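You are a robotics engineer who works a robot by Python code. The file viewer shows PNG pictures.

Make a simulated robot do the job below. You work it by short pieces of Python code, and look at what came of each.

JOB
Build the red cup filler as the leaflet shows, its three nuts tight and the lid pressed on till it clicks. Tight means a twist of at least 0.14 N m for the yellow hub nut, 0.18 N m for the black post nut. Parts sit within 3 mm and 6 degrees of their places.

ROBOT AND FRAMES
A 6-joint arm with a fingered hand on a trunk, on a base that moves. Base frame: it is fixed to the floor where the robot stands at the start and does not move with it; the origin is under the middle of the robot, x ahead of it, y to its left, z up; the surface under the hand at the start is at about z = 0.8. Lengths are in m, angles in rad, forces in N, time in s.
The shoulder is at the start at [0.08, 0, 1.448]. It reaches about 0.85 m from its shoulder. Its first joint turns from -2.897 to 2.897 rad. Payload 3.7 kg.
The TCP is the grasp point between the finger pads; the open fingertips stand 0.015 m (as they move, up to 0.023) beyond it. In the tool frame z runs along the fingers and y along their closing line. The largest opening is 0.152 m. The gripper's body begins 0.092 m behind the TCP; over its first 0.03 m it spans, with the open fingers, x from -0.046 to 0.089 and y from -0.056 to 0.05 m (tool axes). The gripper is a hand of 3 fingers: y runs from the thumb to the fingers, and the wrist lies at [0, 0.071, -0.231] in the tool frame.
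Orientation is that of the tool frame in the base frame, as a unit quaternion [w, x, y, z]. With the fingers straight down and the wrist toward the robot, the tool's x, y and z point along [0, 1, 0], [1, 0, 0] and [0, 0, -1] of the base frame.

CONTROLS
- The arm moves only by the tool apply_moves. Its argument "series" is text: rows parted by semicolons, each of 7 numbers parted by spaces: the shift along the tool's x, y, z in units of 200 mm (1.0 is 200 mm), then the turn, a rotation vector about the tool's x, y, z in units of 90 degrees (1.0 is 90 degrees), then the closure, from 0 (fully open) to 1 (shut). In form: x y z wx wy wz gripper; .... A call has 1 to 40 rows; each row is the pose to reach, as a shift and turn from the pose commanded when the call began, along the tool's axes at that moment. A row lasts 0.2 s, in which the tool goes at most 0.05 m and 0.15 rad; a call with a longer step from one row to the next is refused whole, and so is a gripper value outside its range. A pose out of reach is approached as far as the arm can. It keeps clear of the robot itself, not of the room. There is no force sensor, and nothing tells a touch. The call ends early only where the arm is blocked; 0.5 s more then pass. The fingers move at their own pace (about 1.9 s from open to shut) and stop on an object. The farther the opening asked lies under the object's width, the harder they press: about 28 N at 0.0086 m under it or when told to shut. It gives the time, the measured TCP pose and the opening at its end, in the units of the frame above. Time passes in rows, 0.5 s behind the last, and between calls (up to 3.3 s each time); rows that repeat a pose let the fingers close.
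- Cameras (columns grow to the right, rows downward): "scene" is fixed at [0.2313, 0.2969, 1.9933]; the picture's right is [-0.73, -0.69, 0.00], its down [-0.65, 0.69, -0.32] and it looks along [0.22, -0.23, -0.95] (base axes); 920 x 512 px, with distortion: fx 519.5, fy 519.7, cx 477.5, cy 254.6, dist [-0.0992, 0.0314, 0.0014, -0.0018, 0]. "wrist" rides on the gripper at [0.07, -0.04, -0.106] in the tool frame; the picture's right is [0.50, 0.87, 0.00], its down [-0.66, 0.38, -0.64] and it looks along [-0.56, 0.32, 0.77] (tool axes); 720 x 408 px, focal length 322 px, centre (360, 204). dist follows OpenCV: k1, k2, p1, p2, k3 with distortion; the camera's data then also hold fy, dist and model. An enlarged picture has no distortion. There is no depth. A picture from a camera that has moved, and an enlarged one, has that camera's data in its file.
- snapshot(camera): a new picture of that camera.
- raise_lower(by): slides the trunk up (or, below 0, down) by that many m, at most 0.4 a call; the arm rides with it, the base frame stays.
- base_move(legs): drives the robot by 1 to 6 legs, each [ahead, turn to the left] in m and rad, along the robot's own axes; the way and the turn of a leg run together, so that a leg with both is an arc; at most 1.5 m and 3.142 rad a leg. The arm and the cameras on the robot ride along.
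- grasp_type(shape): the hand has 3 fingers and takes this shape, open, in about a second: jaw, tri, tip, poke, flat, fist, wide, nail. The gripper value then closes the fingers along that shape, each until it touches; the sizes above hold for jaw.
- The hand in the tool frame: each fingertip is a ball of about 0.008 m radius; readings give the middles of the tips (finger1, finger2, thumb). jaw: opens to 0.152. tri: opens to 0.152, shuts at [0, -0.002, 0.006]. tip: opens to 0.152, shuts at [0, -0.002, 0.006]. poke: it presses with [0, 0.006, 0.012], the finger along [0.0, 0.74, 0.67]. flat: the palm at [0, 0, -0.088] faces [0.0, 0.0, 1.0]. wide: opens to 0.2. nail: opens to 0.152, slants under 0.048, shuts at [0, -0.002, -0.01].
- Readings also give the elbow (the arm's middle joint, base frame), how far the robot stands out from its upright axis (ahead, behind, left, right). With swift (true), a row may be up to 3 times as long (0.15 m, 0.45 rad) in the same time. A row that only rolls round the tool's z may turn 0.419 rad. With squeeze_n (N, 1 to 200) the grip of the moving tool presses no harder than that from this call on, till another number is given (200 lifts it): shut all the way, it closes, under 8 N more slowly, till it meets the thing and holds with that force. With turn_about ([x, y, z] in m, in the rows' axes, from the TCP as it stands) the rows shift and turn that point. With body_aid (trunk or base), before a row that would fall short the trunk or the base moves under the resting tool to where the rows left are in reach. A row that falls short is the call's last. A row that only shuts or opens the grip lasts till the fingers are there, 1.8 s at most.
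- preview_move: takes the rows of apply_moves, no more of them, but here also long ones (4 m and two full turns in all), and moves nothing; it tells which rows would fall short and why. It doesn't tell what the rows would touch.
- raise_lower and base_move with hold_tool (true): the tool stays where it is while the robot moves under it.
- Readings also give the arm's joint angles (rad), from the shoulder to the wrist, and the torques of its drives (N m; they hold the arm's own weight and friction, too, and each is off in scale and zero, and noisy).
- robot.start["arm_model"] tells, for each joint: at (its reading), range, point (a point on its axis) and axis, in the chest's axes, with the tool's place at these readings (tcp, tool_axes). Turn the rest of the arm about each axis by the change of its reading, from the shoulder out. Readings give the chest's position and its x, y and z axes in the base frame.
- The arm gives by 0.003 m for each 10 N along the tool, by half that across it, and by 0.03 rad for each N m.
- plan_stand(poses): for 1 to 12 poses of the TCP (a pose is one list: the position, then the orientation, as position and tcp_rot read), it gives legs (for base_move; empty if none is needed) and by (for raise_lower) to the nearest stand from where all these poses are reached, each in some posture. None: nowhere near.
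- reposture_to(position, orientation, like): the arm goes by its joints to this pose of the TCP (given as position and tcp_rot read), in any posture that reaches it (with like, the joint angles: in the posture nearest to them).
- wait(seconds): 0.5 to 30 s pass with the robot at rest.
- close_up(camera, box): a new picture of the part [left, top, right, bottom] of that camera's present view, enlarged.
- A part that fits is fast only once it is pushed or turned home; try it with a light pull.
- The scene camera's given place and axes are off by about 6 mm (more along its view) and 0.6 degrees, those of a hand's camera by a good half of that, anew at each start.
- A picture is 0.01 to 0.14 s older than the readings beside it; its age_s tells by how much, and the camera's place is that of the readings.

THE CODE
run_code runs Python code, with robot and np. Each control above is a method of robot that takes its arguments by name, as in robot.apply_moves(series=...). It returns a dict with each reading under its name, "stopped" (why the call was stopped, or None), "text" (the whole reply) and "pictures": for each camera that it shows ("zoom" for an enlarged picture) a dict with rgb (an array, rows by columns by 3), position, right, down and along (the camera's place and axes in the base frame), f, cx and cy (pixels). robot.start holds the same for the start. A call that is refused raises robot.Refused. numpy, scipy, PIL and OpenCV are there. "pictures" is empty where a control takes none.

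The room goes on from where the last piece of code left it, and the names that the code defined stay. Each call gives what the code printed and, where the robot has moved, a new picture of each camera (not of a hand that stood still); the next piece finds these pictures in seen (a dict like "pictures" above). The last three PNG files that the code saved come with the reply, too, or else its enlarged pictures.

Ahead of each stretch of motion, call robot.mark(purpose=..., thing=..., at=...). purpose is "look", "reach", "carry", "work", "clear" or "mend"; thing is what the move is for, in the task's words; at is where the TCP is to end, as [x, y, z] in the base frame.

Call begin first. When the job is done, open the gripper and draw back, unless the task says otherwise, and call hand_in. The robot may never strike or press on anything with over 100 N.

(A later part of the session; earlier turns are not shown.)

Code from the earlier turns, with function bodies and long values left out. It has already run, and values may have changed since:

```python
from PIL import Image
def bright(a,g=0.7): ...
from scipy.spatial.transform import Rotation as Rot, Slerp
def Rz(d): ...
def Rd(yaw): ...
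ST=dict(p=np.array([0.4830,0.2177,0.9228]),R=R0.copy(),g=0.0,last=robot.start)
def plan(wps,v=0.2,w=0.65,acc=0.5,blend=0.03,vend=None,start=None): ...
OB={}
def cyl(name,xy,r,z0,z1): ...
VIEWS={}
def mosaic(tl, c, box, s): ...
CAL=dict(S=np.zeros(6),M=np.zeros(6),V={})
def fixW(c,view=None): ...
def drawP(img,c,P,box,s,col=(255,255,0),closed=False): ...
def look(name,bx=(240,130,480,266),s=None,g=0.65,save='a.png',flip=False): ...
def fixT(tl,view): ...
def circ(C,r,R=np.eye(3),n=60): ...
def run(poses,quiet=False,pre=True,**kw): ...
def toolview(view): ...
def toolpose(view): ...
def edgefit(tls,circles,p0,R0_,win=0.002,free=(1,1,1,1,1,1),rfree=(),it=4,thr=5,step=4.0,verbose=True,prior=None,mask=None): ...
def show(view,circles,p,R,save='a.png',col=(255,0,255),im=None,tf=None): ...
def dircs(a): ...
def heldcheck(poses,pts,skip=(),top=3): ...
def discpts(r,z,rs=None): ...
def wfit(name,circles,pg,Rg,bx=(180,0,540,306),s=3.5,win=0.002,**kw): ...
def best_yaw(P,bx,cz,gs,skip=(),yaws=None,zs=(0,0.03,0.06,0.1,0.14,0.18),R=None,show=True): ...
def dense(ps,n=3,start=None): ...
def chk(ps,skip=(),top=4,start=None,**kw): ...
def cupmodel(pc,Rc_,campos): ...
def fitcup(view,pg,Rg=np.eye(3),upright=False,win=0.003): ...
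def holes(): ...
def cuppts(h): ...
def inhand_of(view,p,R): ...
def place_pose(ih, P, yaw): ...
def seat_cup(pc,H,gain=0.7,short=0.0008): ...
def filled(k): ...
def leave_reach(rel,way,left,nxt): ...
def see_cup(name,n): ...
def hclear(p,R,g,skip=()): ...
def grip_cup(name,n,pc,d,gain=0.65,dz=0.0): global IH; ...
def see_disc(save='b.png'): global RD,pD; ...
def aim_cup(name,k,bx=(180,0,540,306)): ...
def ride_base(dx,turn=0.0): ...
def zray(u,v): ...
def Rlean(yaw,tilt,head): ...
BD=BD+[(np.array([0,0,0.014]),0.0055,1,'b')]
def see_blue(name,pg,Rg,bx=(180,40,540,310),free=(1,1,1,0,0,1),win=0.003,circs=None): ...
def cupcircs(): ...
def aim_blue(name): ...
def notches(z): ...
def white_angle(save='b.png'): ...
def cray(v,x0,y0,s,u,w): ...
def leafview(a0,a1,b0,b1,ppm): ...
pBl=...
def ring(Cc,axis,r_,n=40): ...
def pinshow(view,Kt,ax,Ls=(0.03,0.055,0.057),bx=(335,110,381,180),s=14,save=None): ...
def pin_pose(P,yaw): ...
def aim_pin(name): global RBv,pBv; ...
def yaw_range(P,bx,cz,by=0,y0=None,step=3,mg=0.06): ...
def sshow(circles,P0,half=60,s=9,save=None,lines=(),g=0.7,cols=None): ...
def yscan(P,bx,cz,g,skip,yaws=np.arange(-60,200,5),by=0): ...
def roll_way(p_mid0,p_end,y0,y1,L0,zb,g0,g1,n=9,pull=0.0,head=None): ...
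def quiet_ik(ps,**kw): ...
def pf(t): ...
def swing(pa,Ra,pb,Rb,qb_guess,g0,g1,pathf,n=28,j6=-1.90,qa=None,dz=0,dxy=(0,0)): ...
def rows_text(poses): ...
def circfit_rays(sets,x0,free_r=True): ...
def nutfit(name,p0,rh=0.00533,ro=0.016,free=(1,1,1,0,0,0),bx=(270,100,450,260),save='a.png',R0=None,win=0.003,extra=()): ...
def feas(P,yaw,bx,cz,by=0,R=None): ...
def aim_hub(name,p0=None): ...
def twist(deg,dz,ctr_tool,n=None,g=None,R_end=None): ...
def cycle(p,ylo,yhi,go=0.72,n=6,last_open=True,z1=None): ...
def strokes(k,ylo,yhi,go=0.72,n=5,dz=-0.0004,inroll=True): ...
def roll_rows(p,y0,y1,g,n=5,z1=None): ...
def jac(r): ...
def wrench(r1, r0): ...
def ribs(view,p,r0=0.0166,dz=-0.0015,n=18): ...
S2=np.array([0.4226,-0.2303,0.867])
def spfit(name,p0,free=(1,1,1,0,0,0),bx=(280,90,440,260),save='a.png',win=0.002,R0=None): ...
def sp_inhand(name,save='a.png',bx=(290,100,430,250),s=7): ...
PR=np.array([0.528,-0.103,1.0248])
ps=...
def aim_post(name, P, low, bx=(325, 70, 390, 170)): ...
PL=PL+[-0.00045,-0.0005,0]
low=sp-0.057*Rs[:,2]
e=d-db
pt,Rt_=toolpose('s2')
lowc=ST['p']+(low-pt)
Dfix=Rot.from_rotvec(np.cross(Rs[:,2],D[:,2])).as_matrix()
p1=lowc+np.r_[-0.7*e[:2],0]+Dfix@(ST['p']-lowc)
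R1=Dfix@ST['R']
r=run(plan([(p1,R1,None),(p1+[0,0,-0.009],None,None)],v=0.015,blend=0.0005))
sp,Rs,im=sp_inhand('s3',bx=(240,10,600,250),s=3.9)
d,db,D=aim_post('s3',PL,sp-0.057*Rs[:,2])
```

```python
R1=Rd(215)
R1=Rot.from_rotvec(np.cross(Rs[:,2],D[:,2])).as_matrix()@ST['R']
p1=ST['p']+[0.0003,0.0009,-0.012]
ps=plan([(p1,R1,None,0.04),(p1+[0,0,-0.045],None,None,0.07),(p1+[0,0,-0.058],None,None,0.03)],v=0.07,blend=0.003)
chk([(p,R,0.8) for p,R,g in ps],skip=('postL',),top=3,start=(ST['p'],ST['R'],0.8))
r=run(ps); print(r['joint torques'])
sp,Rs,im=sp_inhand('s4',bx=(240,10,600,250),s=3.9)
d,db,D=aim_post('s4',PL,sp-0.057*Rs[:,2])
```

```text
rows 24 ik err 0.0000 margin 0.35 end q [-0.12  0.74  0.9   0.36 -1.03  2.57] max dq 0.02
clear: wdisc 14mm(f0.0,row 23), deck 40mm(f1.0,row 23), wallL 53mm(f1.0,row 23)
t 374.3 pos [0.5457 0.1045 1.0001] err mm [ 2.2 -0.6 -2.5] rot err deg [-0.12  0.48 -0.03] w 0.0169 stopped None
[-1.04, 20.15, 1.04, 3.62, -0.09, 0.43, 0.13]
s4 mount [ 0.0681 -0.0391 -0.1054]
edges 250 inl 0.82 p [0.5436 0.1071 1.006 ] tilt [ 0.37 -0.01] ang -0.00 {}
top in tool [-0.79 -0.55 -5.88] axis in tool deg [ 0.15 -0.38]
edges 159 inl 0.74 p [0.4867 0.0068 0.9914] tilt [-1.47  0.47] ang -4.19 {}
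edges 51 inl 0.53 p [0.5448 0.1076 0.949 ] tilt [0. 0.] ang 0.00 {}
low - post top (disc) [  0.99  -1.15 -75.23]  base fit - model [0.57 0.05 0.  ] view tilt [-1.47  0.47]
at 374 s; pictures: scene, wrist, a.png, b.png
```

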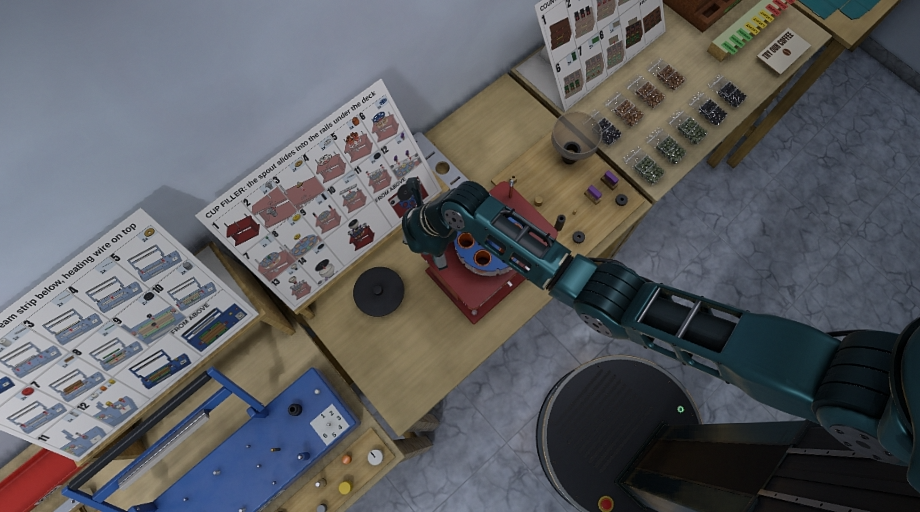

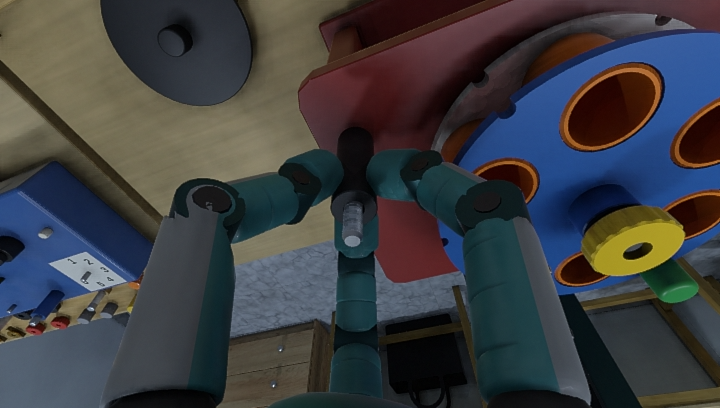

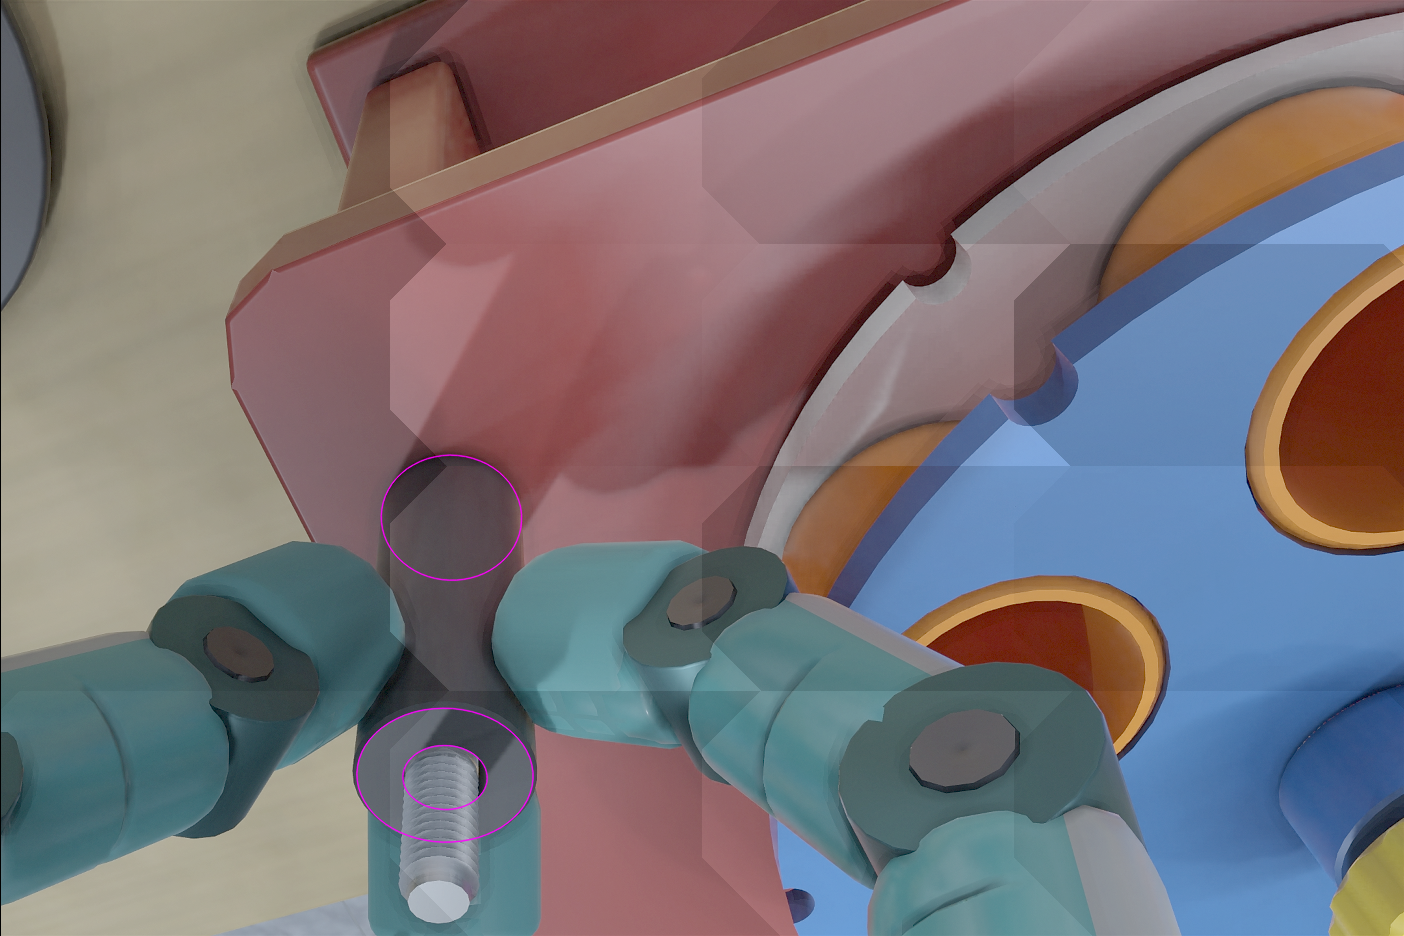

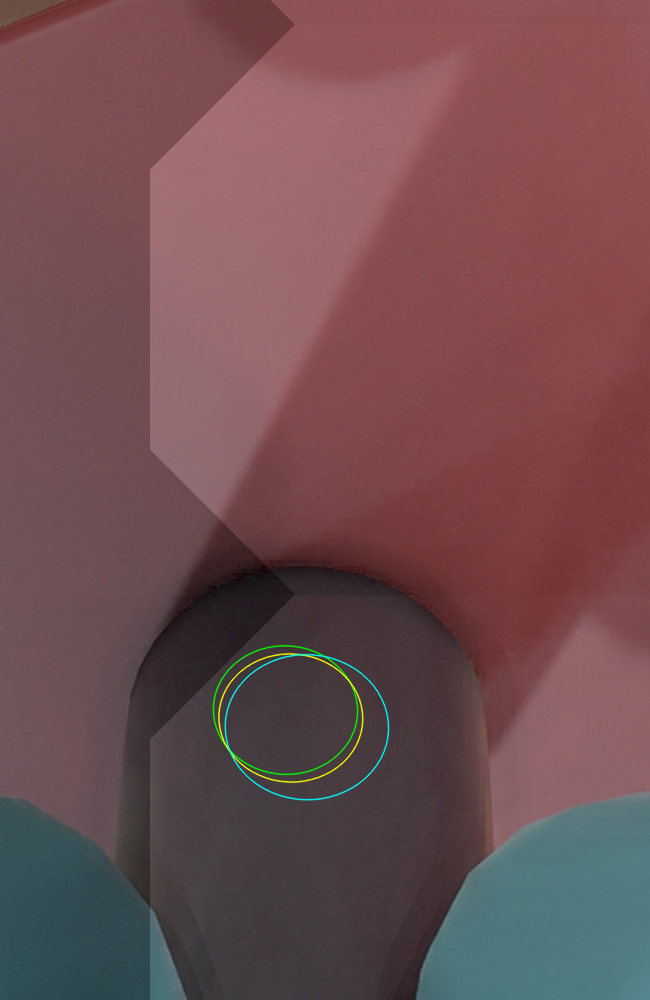

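```python
cyl('spL',PL[:2],0.010,0.9496,1.0066)
S1=np.array([0.427,-0.1755,0.866])
rel=[(ST['p'].copy(),ST['R'].copy(),0.76)]
st=(ST['p'].copy(),ST['R'].copy(),0.76)
way=plan([(ST['p']+[0,0,0.062],None,0.76,0.12),(np.array([0.46,-0.06,1.068]),Rd(205),0.75),(np.r_[S1[:2]+[0,-0.006],1.04],Rd(202),0.74),(np.r_[S1[:2]+[-0.0015,0],0.89],None,None),(np.r_[S1[:2]+[-0.0015,0],0.861],None,None,0.06)],v=0.2,blend=0.025,start=st)
chk(way,top=7,start=st)
leave_reach(rel,way,'black spacer','second black spacer')
def spfit(name,p0,free=(1,1,1,0,0,0),bx=(280,90,440,260),save='a.png',win=0.003):
    look(name,bx,s=6,save=None,g=0.5); CAL['V'][name]=np.zeros(6); tl=fixT(VIEWS[name]['tl'],name); pt,Rt_=toolpose(name)
    cam=tl[0]['position']; a0=np.degrees(np.arctan2(cam[1]-pt[1],cam[0]-pt[0]))
    C=[((0,0,0),0.00455,0,'h'),((0,0,0),0.0095,0,'o',a0+np.arange(-100,101,3.0)),((0,0,-0.05655),0.010,0,'b',a0+np.arange(-70,71,1.5))]
    p,R=edgefit([tl],C,p0,np.eye(3),win=win,free=free,it=7,thr=3)
    show(name,[c[:2] for c in C],p,R,save=save)
    print('top - tcp',((p-pt)*1000).round(2),'in tool',(Rt_.T@(p-pt)*1000).round(2),'tool lean',np.degrees(-Rt_[:2,2]).round(2))
    return p,R,pt,Rt_
sp,Rs,pt,Rt_=spfit('s5',S1)
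```

```text
rows 57 ik err 0.0000 margin 0.35 end q [ 0.48  0.51  0.79  0.66 -0.92  1.98] max dq 0.05
clear: spL 5mm(f2.0,row 0), sp1 6mm(f2.0,row 53), postL 10mm(f2.0,row 2), wdisc 15mm(f0.0,row 0), deck 16mm(palm,row 56), bn1 31mm(f1.0,row 56), ynut 31mm(f0.0,row 16)
t 375.6 pos [0.5453 0.1044 1.    ] err mm [ 1.8 -0.7 -2.6] rot err deg [-0.12  0.48 -0.03] w 0.0376 stopped None
t 379.7 pos [ 0.4248 -0.1761  0.8608] err mm [-0.7 -0.6 -0.2] rot err deg [0.04 0.67 0.17] w 0.0407 stopped None
s5 mount [ 0.0704 -0.0401 -0.105 ]
edges 250 inl 0.92 p [ 0.4269 -0.1744  0.8672] tilt [0. 0.] ang 0.00 {}
top - tcp [2.24 1.19 6.5 ] in tool [-0.31 -2.47 -6.52] tool lean [ 0.6  -0.22]
at 380 s; pictures: scene, wrist, a.png
```

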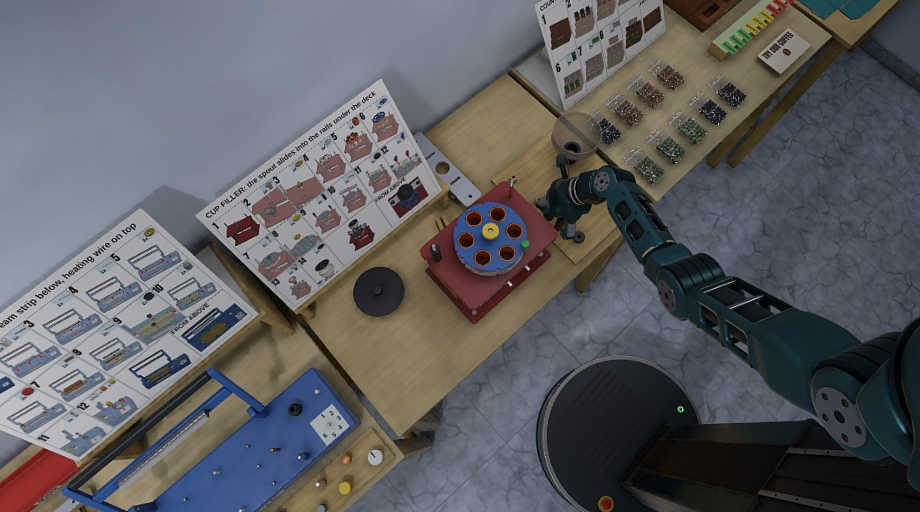

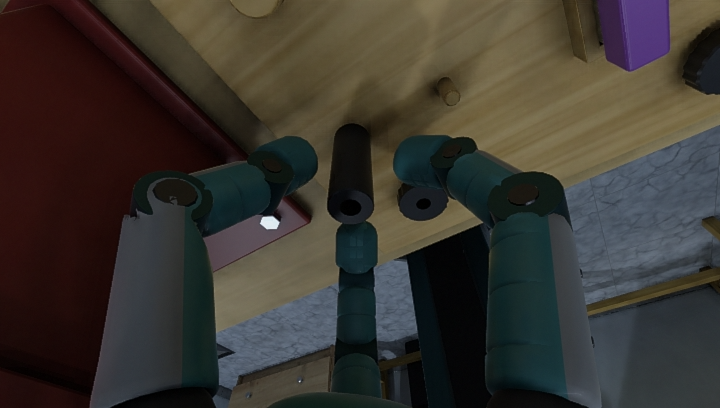

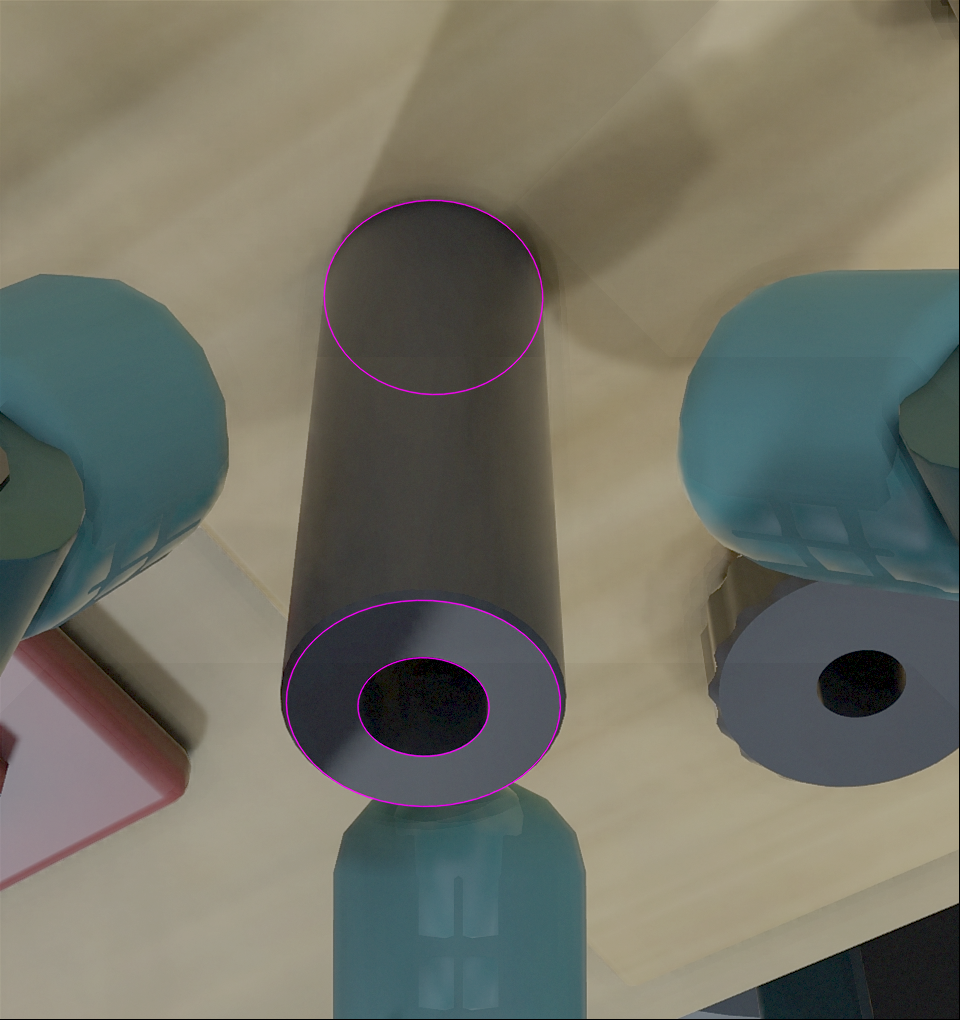

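```python
d=sp-pt; p1=ST['p']+np.r_[d[:2]*0.65,0]
r=run([(p1,ST['R'],0.74),(p1,ST['R'],0.76),(p1,ST['R'],1.0)],squeeze_n=12)
print(r['fingertips'])
SPH=[np.array([-0.0003,-0.0004,-0.0064]),None]
sp,Rs,_=sp_inhand('s6',save='b.png')
ok=np.linalg.norm(SPH[0][:2])<0.002 and abs(Rs[2,2])>0.999
cyl('peg2',S2[:2],0.004,0.809,0.826); OB.pop('sp1'); cyl('peg1',(0.427,-0.175),0.004,0.809,0.826)
p1,R1=place_pose(SPH,PR+[-0.0005,0,0.057+0.009],205)
ps=plan([(ST['p']+[0,0,0.035],None,None,0.08),(ST['p']+[0.003,-0.006,0.16],None,None),(np.array([0.465,-0.155,1.103]),R1,None),(p1+[0,0,0.016],R1,None),(p1,R1,None,0.04)],v=0.2,blend=0.03)
chk([(p,R,0.85) for p,R,g in ps],top=4,start=(ST['p'],ST['R'],0.85))
heldcheck(ps,np.array([[0.01*np.cos(a),0.01*np.sin(a),z] for a in np.arange(0,6.28,0.5) for z in (0.051,0.03)]),skip=('peg1','tray','table'))
if ok:
    robot.mark(purpose='carry',thing='second black spacer',at=[0.528,-0.103,1.0])
    r=run(ps)
    sp,Rs,im=sp_inhand('s7',bx=(120,10,480,250),s=3.9)
    d,db,D=aim_post('s7',PR,sp-0.057*Rs[:,2])
```

```text
t 381.5 pos [ 0.4265 -0.1759  0.8602] err mm [-0.5 -1.2 -0.8] rot err deg [0.04 0.67 0.17] w 0.0151 stopped None
[[0.0137, 0.0078, 0.0068], [-0.0139, 0.0081, 0.0065], [-0.0001, -0.015, 0.0064]]
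s6 mount [ 0.0701 -0.0393 -0.1055]
edges 228 inl 0.71 p [ 0.4289 -0.1787  0.8732] tilt [-0.43 -2.16] ang -0.02 {}
top in tool [  4.04  -1.89 -12.78] axis in tool deg [1.47 1.68]
rows 42 ik err 0.0000 margin 0.42 end q [ 0.25  0.73  1.22  0.39 -1.4   2.5 ] max dq 0.05
clear: deck 17mm(palm,row 0), peg1 30mm(f0.0,row 0), wallR 35mm(f2.2,row 0), bn1 40mm(f1.0,row 0)
held: postR 2mm(row 13), bn1 28mm(row 0), peg2 42mm(row 0)
at 381 s; pictures: scene, wrist, b.png
```

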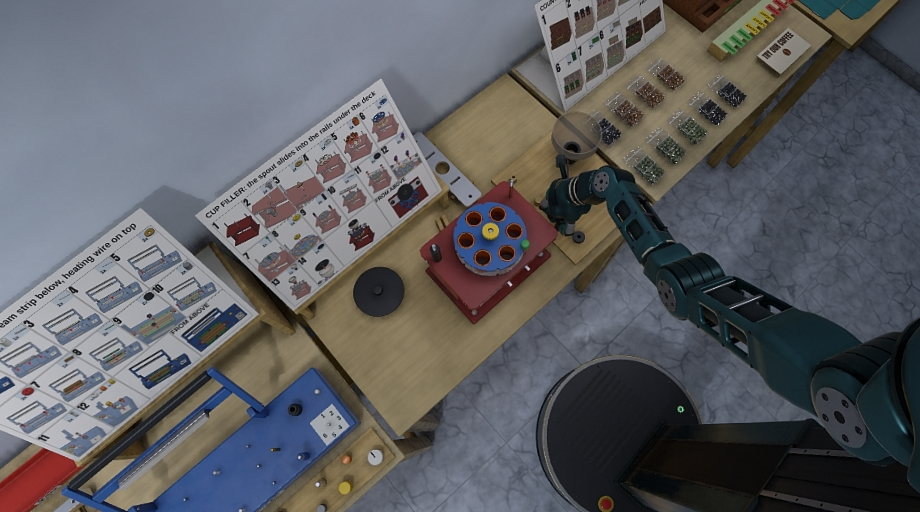

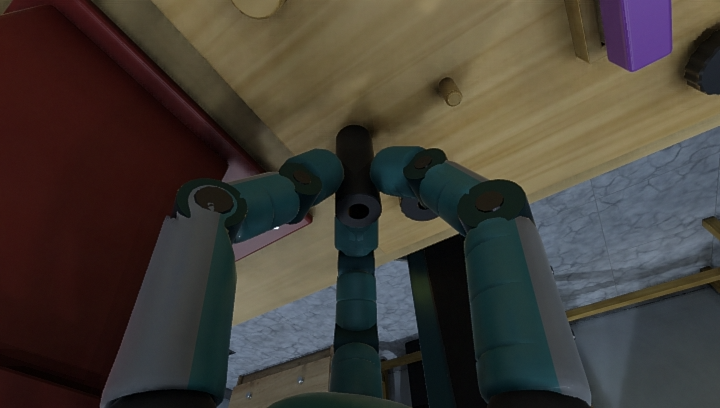

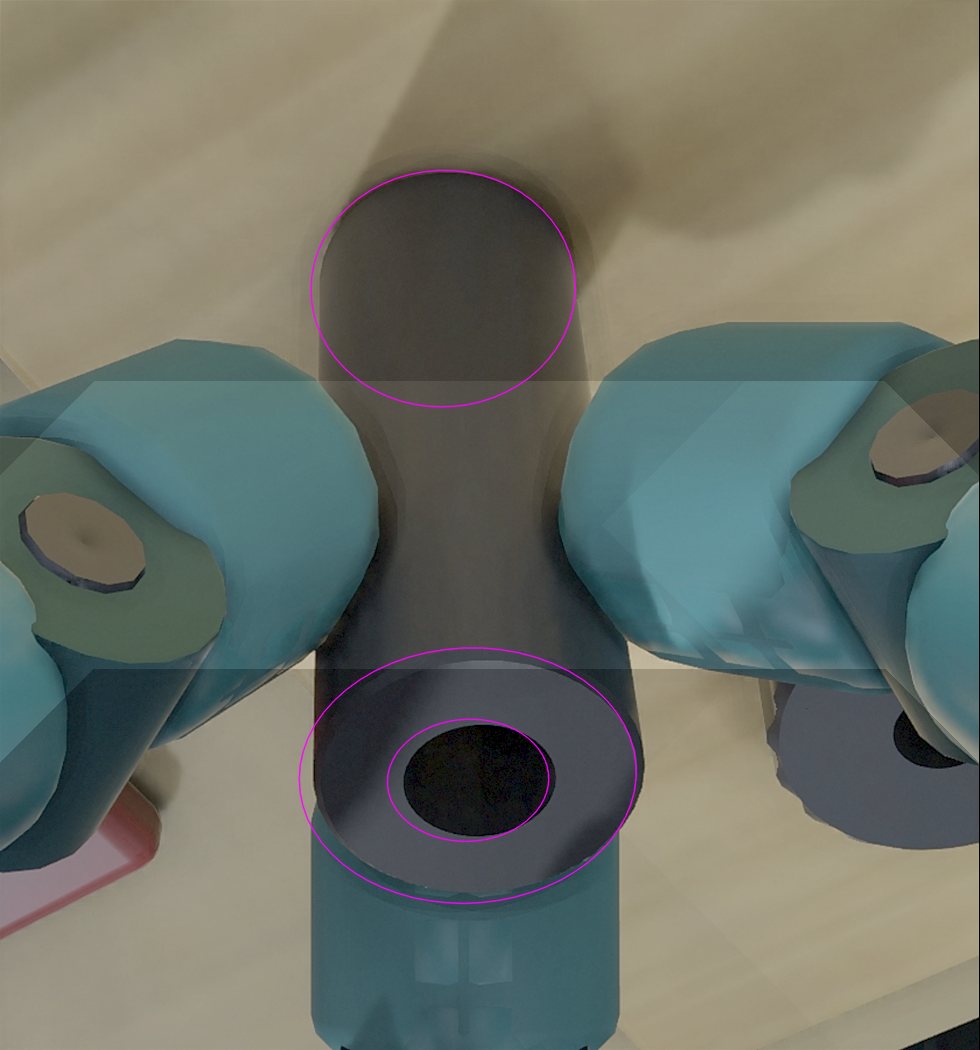

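```python
def sp_inhand(name,save='a.png',bx=(290,100,430,250),s=7,new=True):
    if new: look(name,bx,s=s,save=None,g=0.5)
    CAL['V'][name]=np.zeros(6); tl=fixT(VIEWS[name]['tl'],name); pt,Rt_=toolpose(name)
    cam=tl[0]['position']; a0=np.degrees(np.arctan2(cam[1]-pt[1],cam[0]-pt[0]))
    C=[((0,0,0),0.00455,0,'h'),((0,0,0),0.0095,0,'o',a0+np.arange(-100,101,3.0)),((0,0,-0.05655),0.010,0,'b',a0+np.arange(-70,71,1.5))]
    p0=pt+Rt_@SPH[0]; R0=Rt_@SPH[1] if SPH[1] is not None else np.eye(3)
    b0=p0-0.05655*R0[:,2]
    p0,_=edgefit([tl],C[:1],p0,np.eye(3),win=0.003,free=(1,1,0,0,0,0),it=5,thr=3,verbose=False)
    b0,_=edgefit([tl],[((0,0,0),*C[2][1:])],b0,np.eye(3),win=0.003,free=(1,1,0,0,0,0),it=5,thr=3,verbose=False)
    a=(p0-b0)/np.linalg.norm(p0-b0); R0=Rot.from_rotvec(np.cross([0,0,1],a)).as_matrix()
    p,R=edgefit([tl],C,p0,R0,win=0.0006,free=(1,1,1,1,1,0),it=5,thr=3)
    im=show(name,[c[:2] for c in C],p,R,save=save); SPH[:]=inhand_of(name,p,R)
    print('top in tool',(Rt_.T@(p-pt)*1000).round(2),'axis in tool deg',np.degrees((Rt_.T@R[:,2])[:2]).round(2))
    return p,R,im
SPH=[np.array([-0.0003,-0.0004,-0.0066]),None]
sp,Rs,_=sp_inhand('s6',new=False)
```

```text
edges 251 inl 0.84 p [ 0.4246 -0.1763  0.8678] tilt [-2.88 -1.24] ang -0.04 {}
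top in tool [ 0.17  1.11 -7.35] axis in tool deg [-0.3  3.6]
at 381 s; pictures: a.png
```

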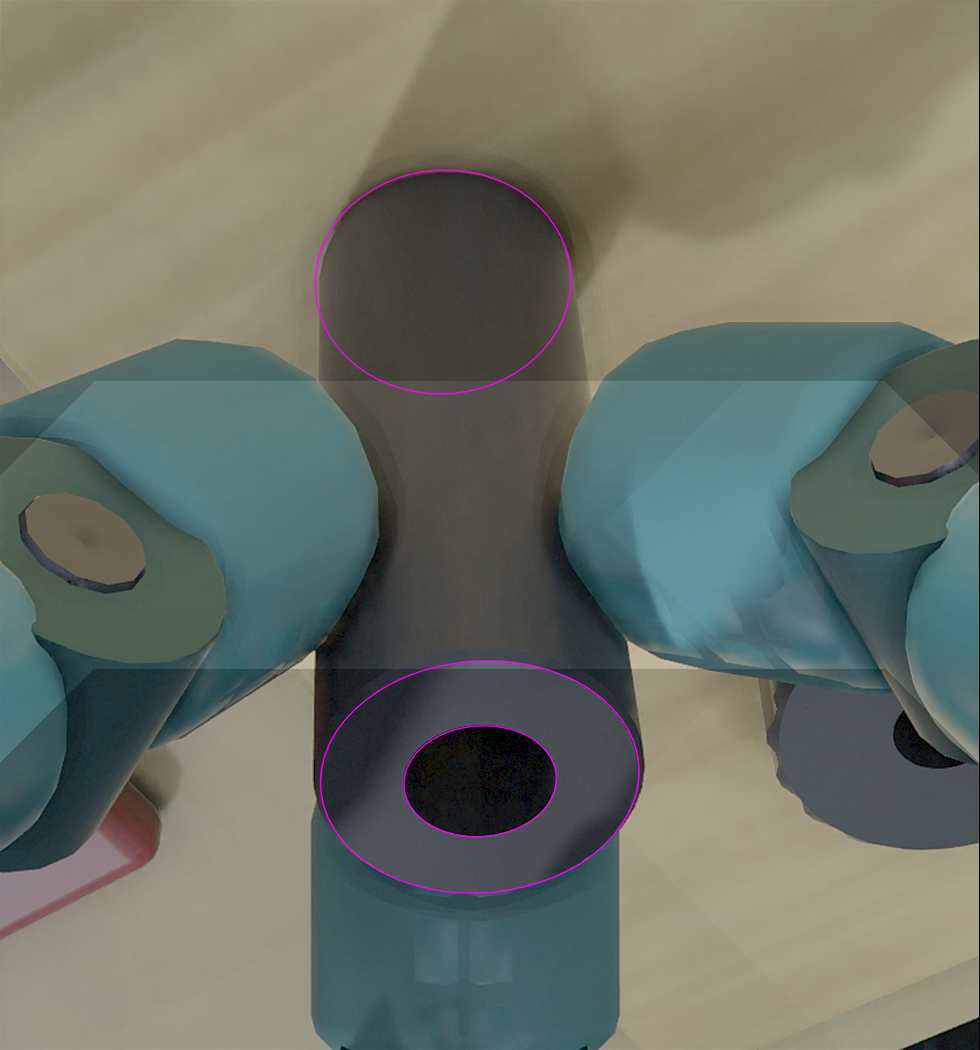

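```python
p1,R1=place_pose(SPH,PR+[-0.0005,0,0.057+0.011],205)
ps=plan([(ST['p']+[0.0012,0.0005,0.005],None,None,0.04),(ST['p']+[0.0012,0.0005,0.035],None,None,0.08),(ST['p']+[0.003,-0.008,0.16],None,None),(np.array([0.465,-0.155,1.105]),R1,None),(p1+[0,0,0.016],R1,None),(p1,R1,None,0.04)],v=0.2,blend=0.03)
chk([(p,R,0.85) for p,R,g in ps],top=4,start=(ST['p'],ST['R'],0.85))
heldcheck(ps,np.array([[0.01*np.cos(a),0.01*np.sin(a)-0.002,z] for a in np.arange(0,6.28,0.5) for z in (0.05,0.03)]),skip=('peg1','tray','table'))
robot.mark(purpose='carry',thing='second black spacer',at=[0.528,-0.103,1.0])
r=run(ps)
sp,Rs,im=sp_inhand('s7',bx=(120,10,480,250),s=3.9)
d,db,D=aim_post('s7',PR,sp-0.057*Rs[:,2])
```

```text
rows 42 ik err 0.0000 margin 0.39 end q [ 0.25  0.79  1.14  0.39 -1.42  2.51] max dq 0.05
clear: deck 17mm(palm,row 0), peg1 28mm(f0.0,row 0), wallR 35mm(f2.2,row 2), bn1 39mm(f1.0,row 0)
held: postR 11mm(row 13), bn1 30mm(row 0), peg2 43mm(row 0)
t 384.8 pos [ 0.5322 -0.1042  1.0842] err mm [ 4.2 -1.7 -1.2] rot err deg [-0.23  0.26 -0.25] w 0.0155 stopped None
s7 mount [ 0.0668 -0.039  -0.1044]
edges 250 inl 0.95 p [ 0.5294 -0.1019  1.0912] tilt [ 2.79 -0.57] ang 0.01 {}
top in tool [ 0.53  0.83 -7.65] axis in tool deg [1.42 1.54]
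edges 315 inl 0.80 p [0.4861 0.0075 0.9923] tilt [ 0.02 -0.07] ang -4.96 {}
edges 57 inl 0.95 p [ 0.5271 -0.1014  0.9492] tilt [0. 0.] ang 0.00 {}
low - post top (disc) [-1.86 -0.73  9.82]  base fit - model [-1.38 -0.86  0.  ] view tilt [ 0.02 -0.07]
at 385 s; pictures: scene, wrist, a.png, b.png
```

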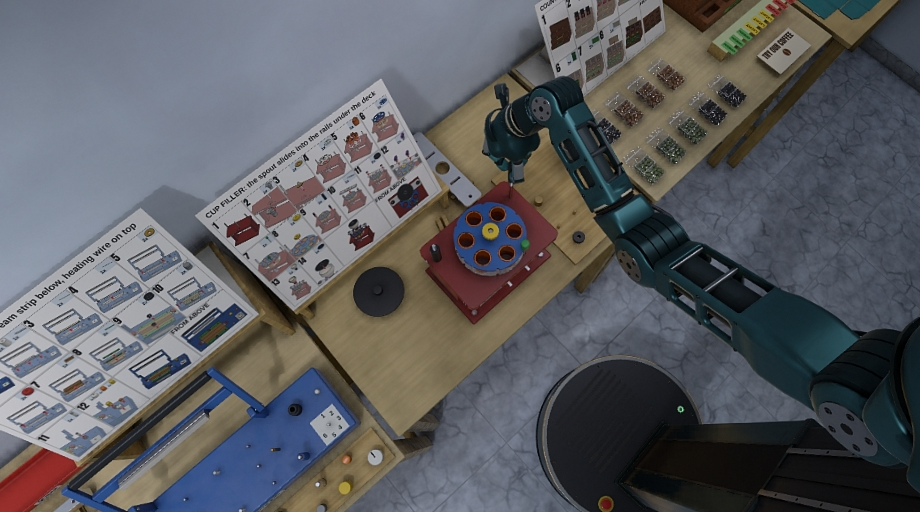

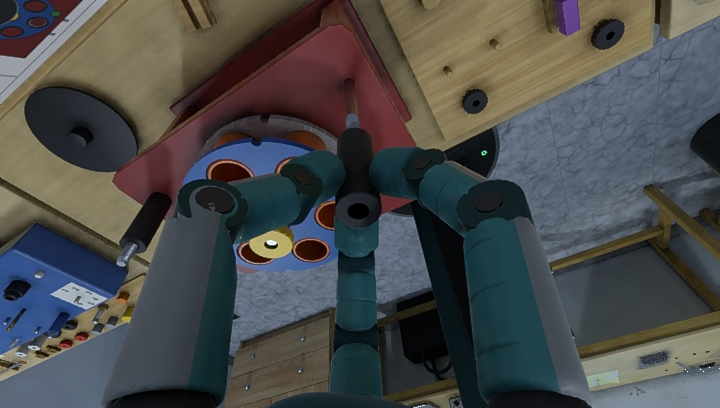

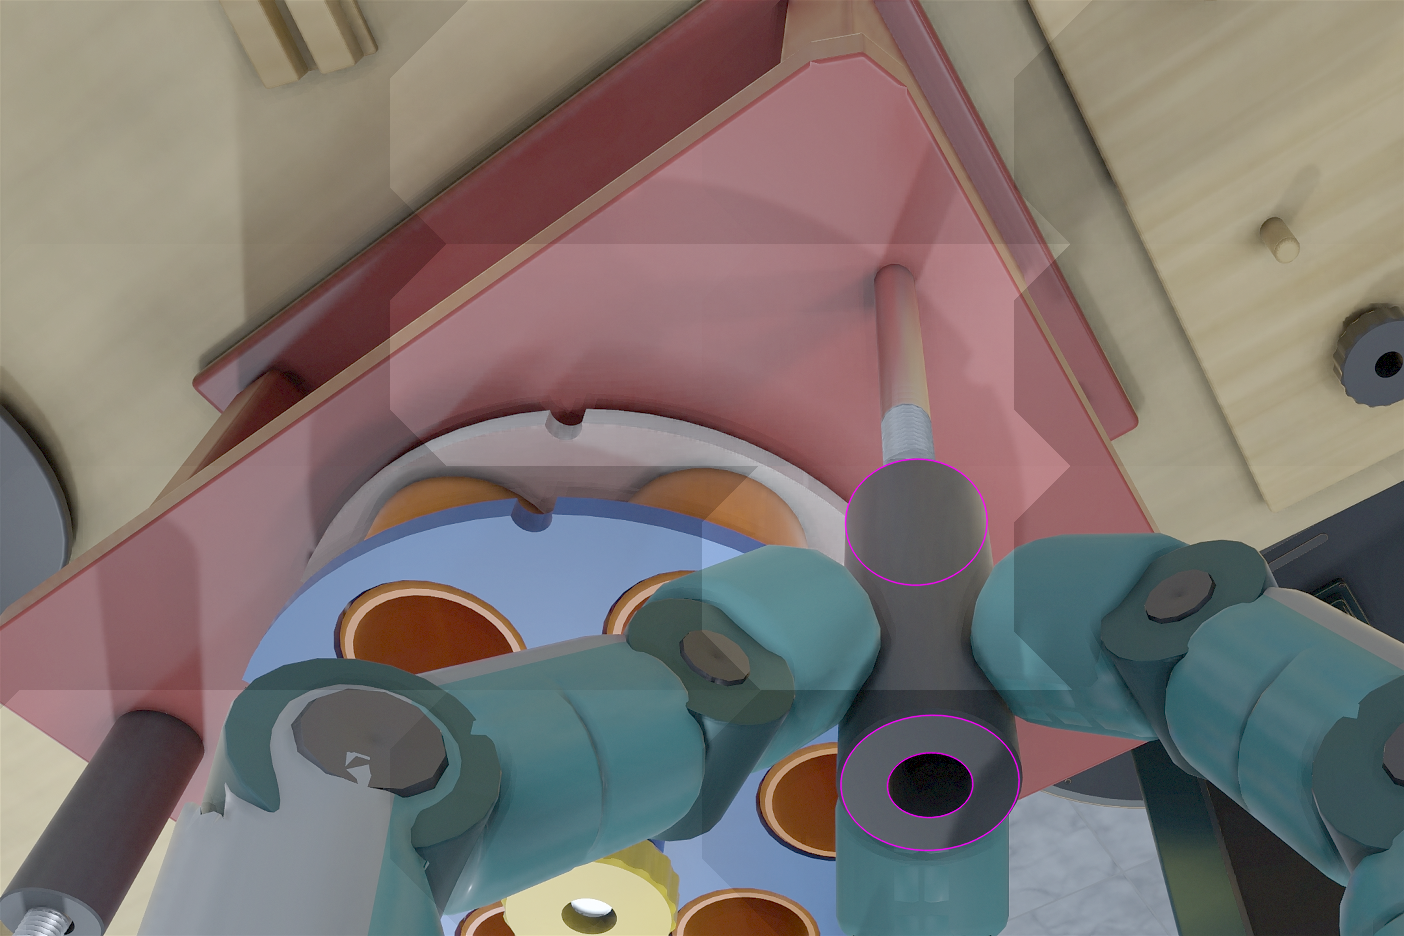

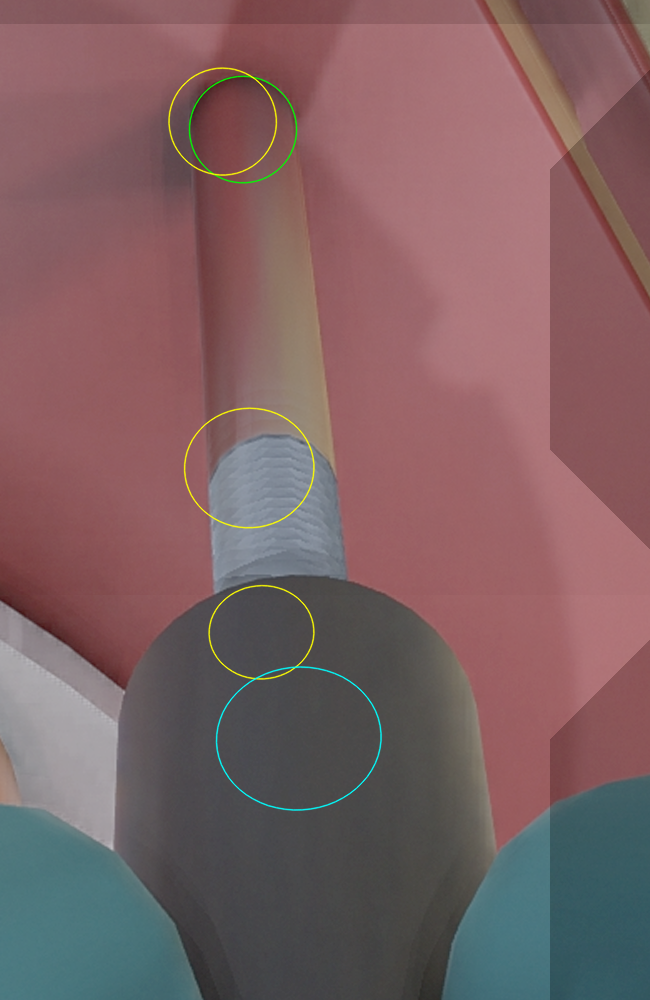

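```python
PR=PR+[-0.00138,-0.00086,0]
def settle_over(view,low,axis,e,D,gain,dz):
    pt,Rt_=toolpose(view); lowc=ST['p']+(low-pt); Dfix=Rot.from_rotvec(np.cross(axis,D[:,2])).as_matrix()
    return lowc+np.r_[-gain*e[:2],dz]+Dfix@(ST['p']-lowc), Dfix@ST['R']
p1,R1=settle_over('s7',sp-0.057*Rs[:,2],Rs[:,2],d-db,D,0.7,-0.0065)
r=run(plan([(p1,R1,None)],v=0.025)); print(r['joint torques'])
sp,Rs,im=sp_inhand('s8',bx=(120,10,480,250),s=3.9,save=None)
d,db,D=aim_post('s8',PR,sp-0.057*Rs[:,2])
```

```text
t 385.7 pos [ 0.528  -0.1037  1.0779] err mm [ 2.  -1.5 -1.1] rot err deg [ 0.07  0.58 -0.21] w 0.0155 stopped None
[-1.28, 21.46, 1.0, 2.64, -0.04, 0.55, 0.11]
s8 mount [ 0.0699 -0.0406 -0.1056]
edges 251 inl 0.93 p [ 0.5277 -0.1037  1.0858] tilt [ 0.37 -0.22] ang 0.00 {}
top in tool [ 0.53  0.82 -7.65] axis in tool deg [1.44 1.52]
edges 233 inl 0.63 p [0.4879 0.0028 0.9975] tilt [1.11 0.85] ang -3.58 {}
edges 57 inl 0.61 p [ 0.5307 -0.1055  0.9552] tilt [0. 0.] ang 0.00 {}
low - post top (disc) [-4.79  1.16 -1.56]  base fit - model [0.07 0.28 0.  ] view tilt [1.11 0.85]
at 386 s; pictures: scene, wrist, b.png
```

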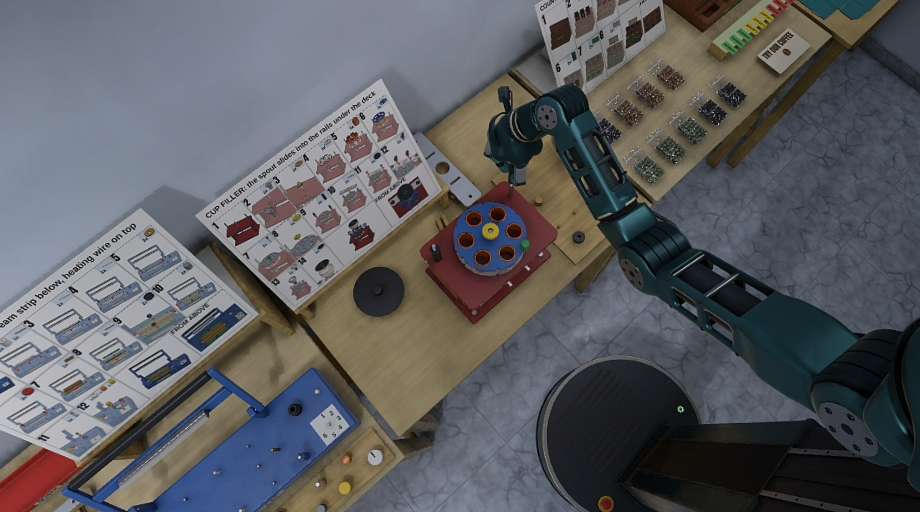

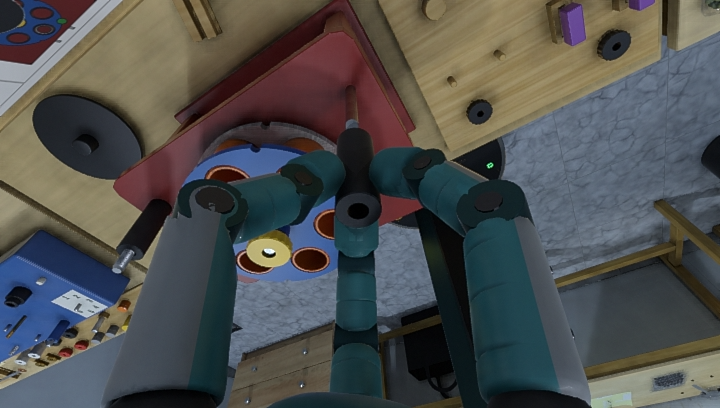

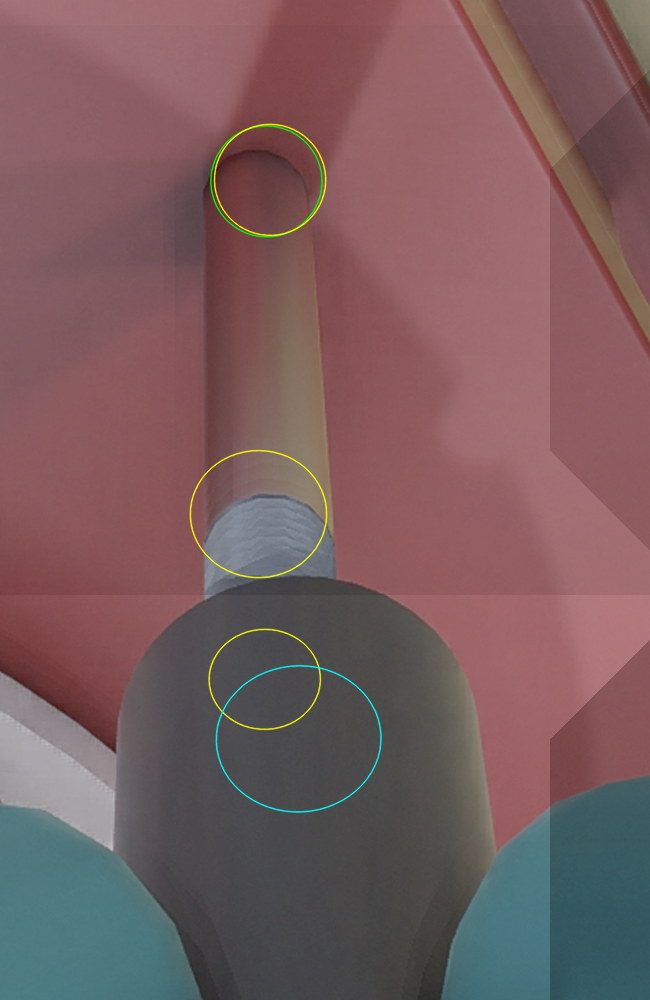

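```python
YN=[((0.0002,-0.0003,0.029),0.00533,0,'yh'),((0.0002,-0.0003,0.029),0.016,0,'yo')]
def aim_post(name,P,low,bx=(325,70,390,170),p0=None):
    V=VIEWS[name]; tl=fixT(V['tl'],name); c=fixW(V['c'],name)
    cam=tl[0]['position']; a0=np.degrees(np.arctan2(cam[1]-P[1],cam[0]-P[0]))
    BC=((0,0,0),0.004,0,'b',a0+np.arange(-85,86,3.0))
    b1,_=edgefit([tl],[BC],np.r_[P[:2],0.9496],np.eye(3),win=0.003,free=(1,1,0,0,0,0),it=6,thr=2,verbose=False)
    off=b1-np.r_[P[:2],0.9496]
    pB,RB=edgefit([tl],[(c_,r_,0,g_) for c_,r_,_,g_ in BD[:7]],pBl+off,Rz(-5),win=0.0012,free=(1,1,1,0,0,0),it=6)
    D=np.eye(3); base=pB+(np.r_[P[:2],0.9496]-pBl)
    b2,_=edgefit([tl],[BC],base,np.eye(3),win=0.0015,free=(1,1,0,0,0,0),it=5,thr=2); top=b2+[0,0,P[2]-0.9496]
    im=bright(mosaic(V['tl'],V['c'],bx,10),0.6)
    drawP(im,c,circ(b2,0.004),bx,10,(0,255,0)); drawP(im,c,circ(base,0.004),bx,10,(255,255,0)); drawP(im,c,circ(top,0.003),bx,10,(0,255,0)); drawP(im,c,circ(top-[0,0,0.018],0.004),bx,10,(0,255,0)); drawP(im,c,circ(low,0.00455),bx,10,(0,255,255))
    Image.fromarray(im).save('b.png')
    print('low - post top',((low-top)*1000).round(2),' base fit - model',((b2-base)*1000).round(2))
    return low-top,np.zeros(3),D
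d,db,D=aim_post('s8',PR,sp-0.057*Rs[:,2])
```

```text
edges 248 inl 0.79 p [0.4872 0.0062 0.9924] tilt [0. 0.] ang -5.00 {}
edges 57 inl 0.93 p [ 0.5281 -0.1028  0.9494] tilt [0. 0.] ang 0.00 {}
low - post top [-0.74 -0.73  4.25]  base fit - model [0.06 0.06 0.  ]
at 386 s; pictures: b.png
```

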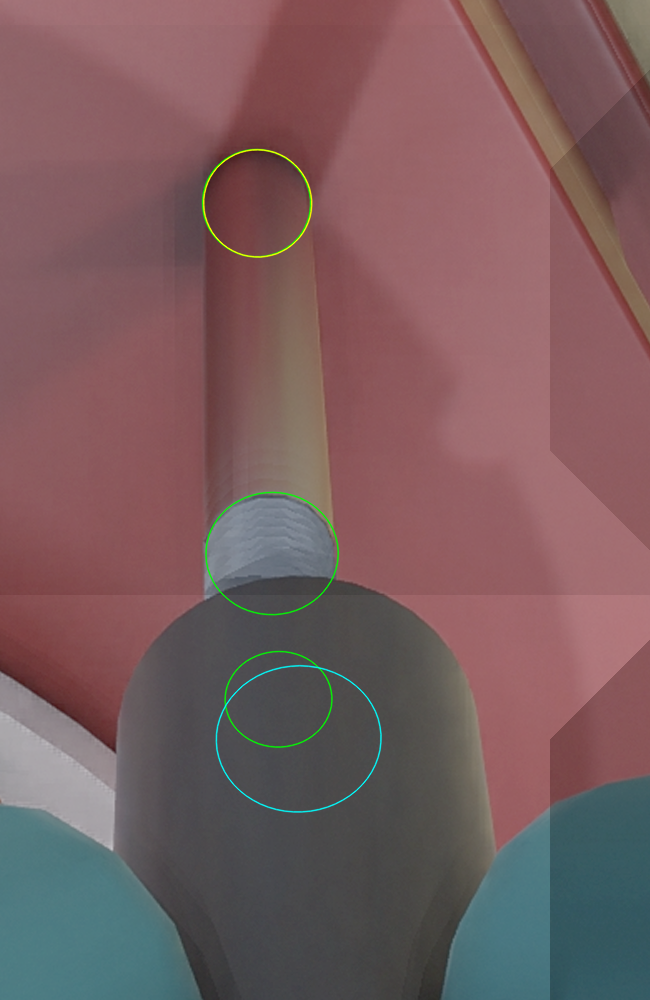

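```python
p1=ST['p']+np.r_[-0.8*d[:2],-0.0015]
r=run(plan([(p1,None,None),(p1+[0,0,-0.0085],None,None)],v=0.015,blend=0.0005)); print(r['joint torques'])
sp,Rs,im=sp_inhand('s9',bx=(120,10,480,250),s=3.9,save=None)
d,db,D=aim_post('s9',PR,sp-0.057*Rs[:,2])
```

```text
t 387.0 pos [ 0.5278 -0.1019  1.0673] err mm [ 1.3 -0.3 -1.7] rot err deg [ 0.07  0.58 -0.21] w 0.0151 stopped None
[-1.5, 19.67, 1.3, 3.4, -0.02, 0.33, 0.15]
s9 mount [ 0.0698 -0.0398 -0.1052]
edges 251 inl 0.94 p [ 0.5263 -0.1019  1.0749] tilt [-0.45 -0.06] ang -0.00 {}
top in tool [ 0.38  1.07 -7.61] axis in tool deg [0.84 2.19]
edges 213 inl 0.78 p [0.4863 0.0069 0.9919] tilt [0. 0.] ang -5.00 {}
edges 57 inl 0.91 p [ 0.5273 -0.102   0.9489] tilt [0. 0.] ang 0.00 {}
low - post top [-0.49  0.21 -6.12]  base fit - model [0.09 0.07 0.  ]
at 387 s; pictures: scene, wrist, b.png
```

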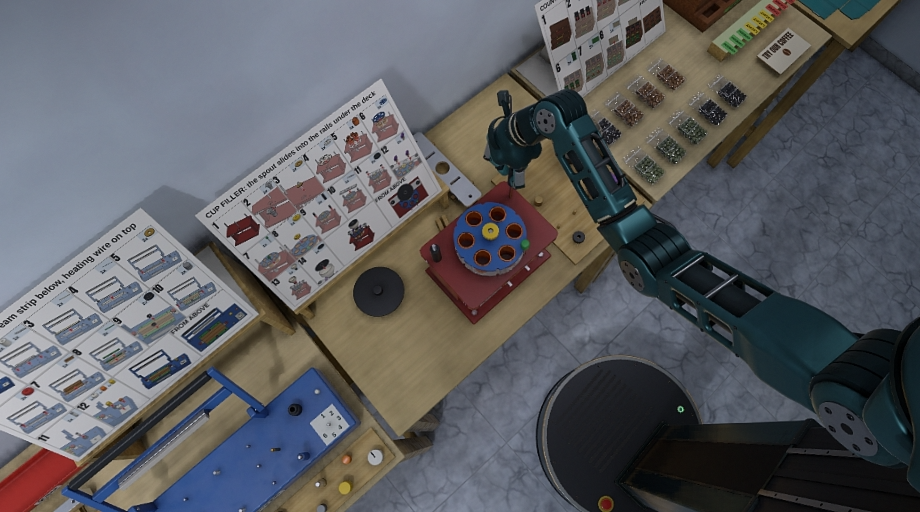

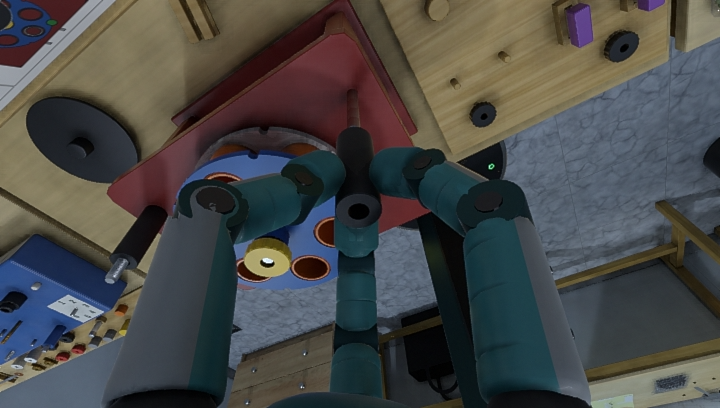

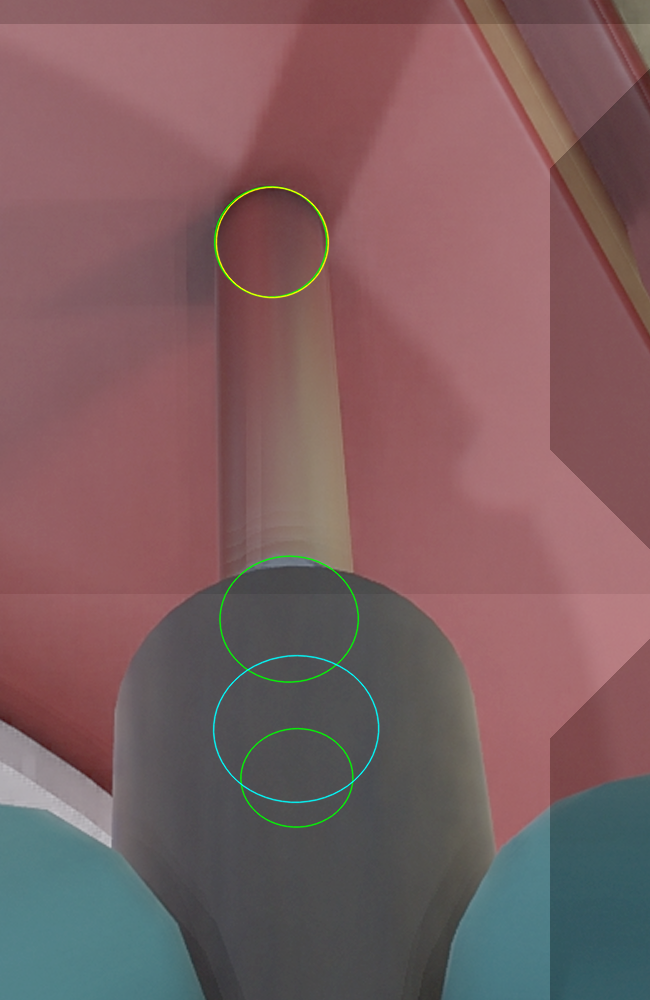

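```python
p1=ST['p']+[0.0005,-0.0001,-0.012]
ps=plan([(p1,None,None,0.04),(p1+[0,0,-0.044],None,None,0.07),(p1+[0,0,-0.0565],None,None,0.03)],v=0.07,blend=0.003)
chk([(p,R,0.8) for p,R,g in ps],skip=('postR',),top=3,start=(ST['p'],ST['R'],0.8))
r=run(ps); print(r['joint torques'])
robot.mark(purpose='clear',thing='second black spacer',at=[0.527,-0.104,1.06])
r=run([(ST['p'].copy(),ST['R'].copy(),0.76)])
sp,Rs,im=sp_inhand('s10',bx=(120,10,480,250),s=3.9)
cyl('spR',PR[:2],0.010,0.9496,1.0066); cyl('postR',PR[:2],0.004,0.95,1.025); cyl('postL',PL[:2],0.004,0.95,1.025)
```

```text
rows 24 ik err 0.0000 margin 0.52 end q [ 0.25  0.71  0.97  0.43 -1.15  2.39] max dq 0.01
clear: wdisc 12mm(f1.0,row 23), deck 38mm(f2.0,row 23), wallR 50mm(f2.0,row 23)
t 389.1 pos [ 0.5282 -0.1017  0.9986] err mm [ 1.2  0.  -1.9] rot err deg [ 0.07  0.58 -0.21] w 0.0152 stopped None
[-1.73, 17.93, 1.06, 2.45, 0.18, -0.06, 0.26]
t 390.3 pos [ 0.5282 -0.1007  0.9984] err mm [ 1.2  1.  -2.1] rot err deg [ 0.04  0.74 -0.21] w 0.0369 stopped None
s10 mount [ 0.0694 -0.0395 -0.1046]
edges 251 inl 0.78 p [ 0.5298 -0.1027  1.0095] tilt [ 0.49 -0.64] ang -0.00 {}
top in tool [  3.88  -0.77 -11.78] axis in tool deg [1.72 1.55]
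at 390 s; pictures: scene, wrist, a.png
```

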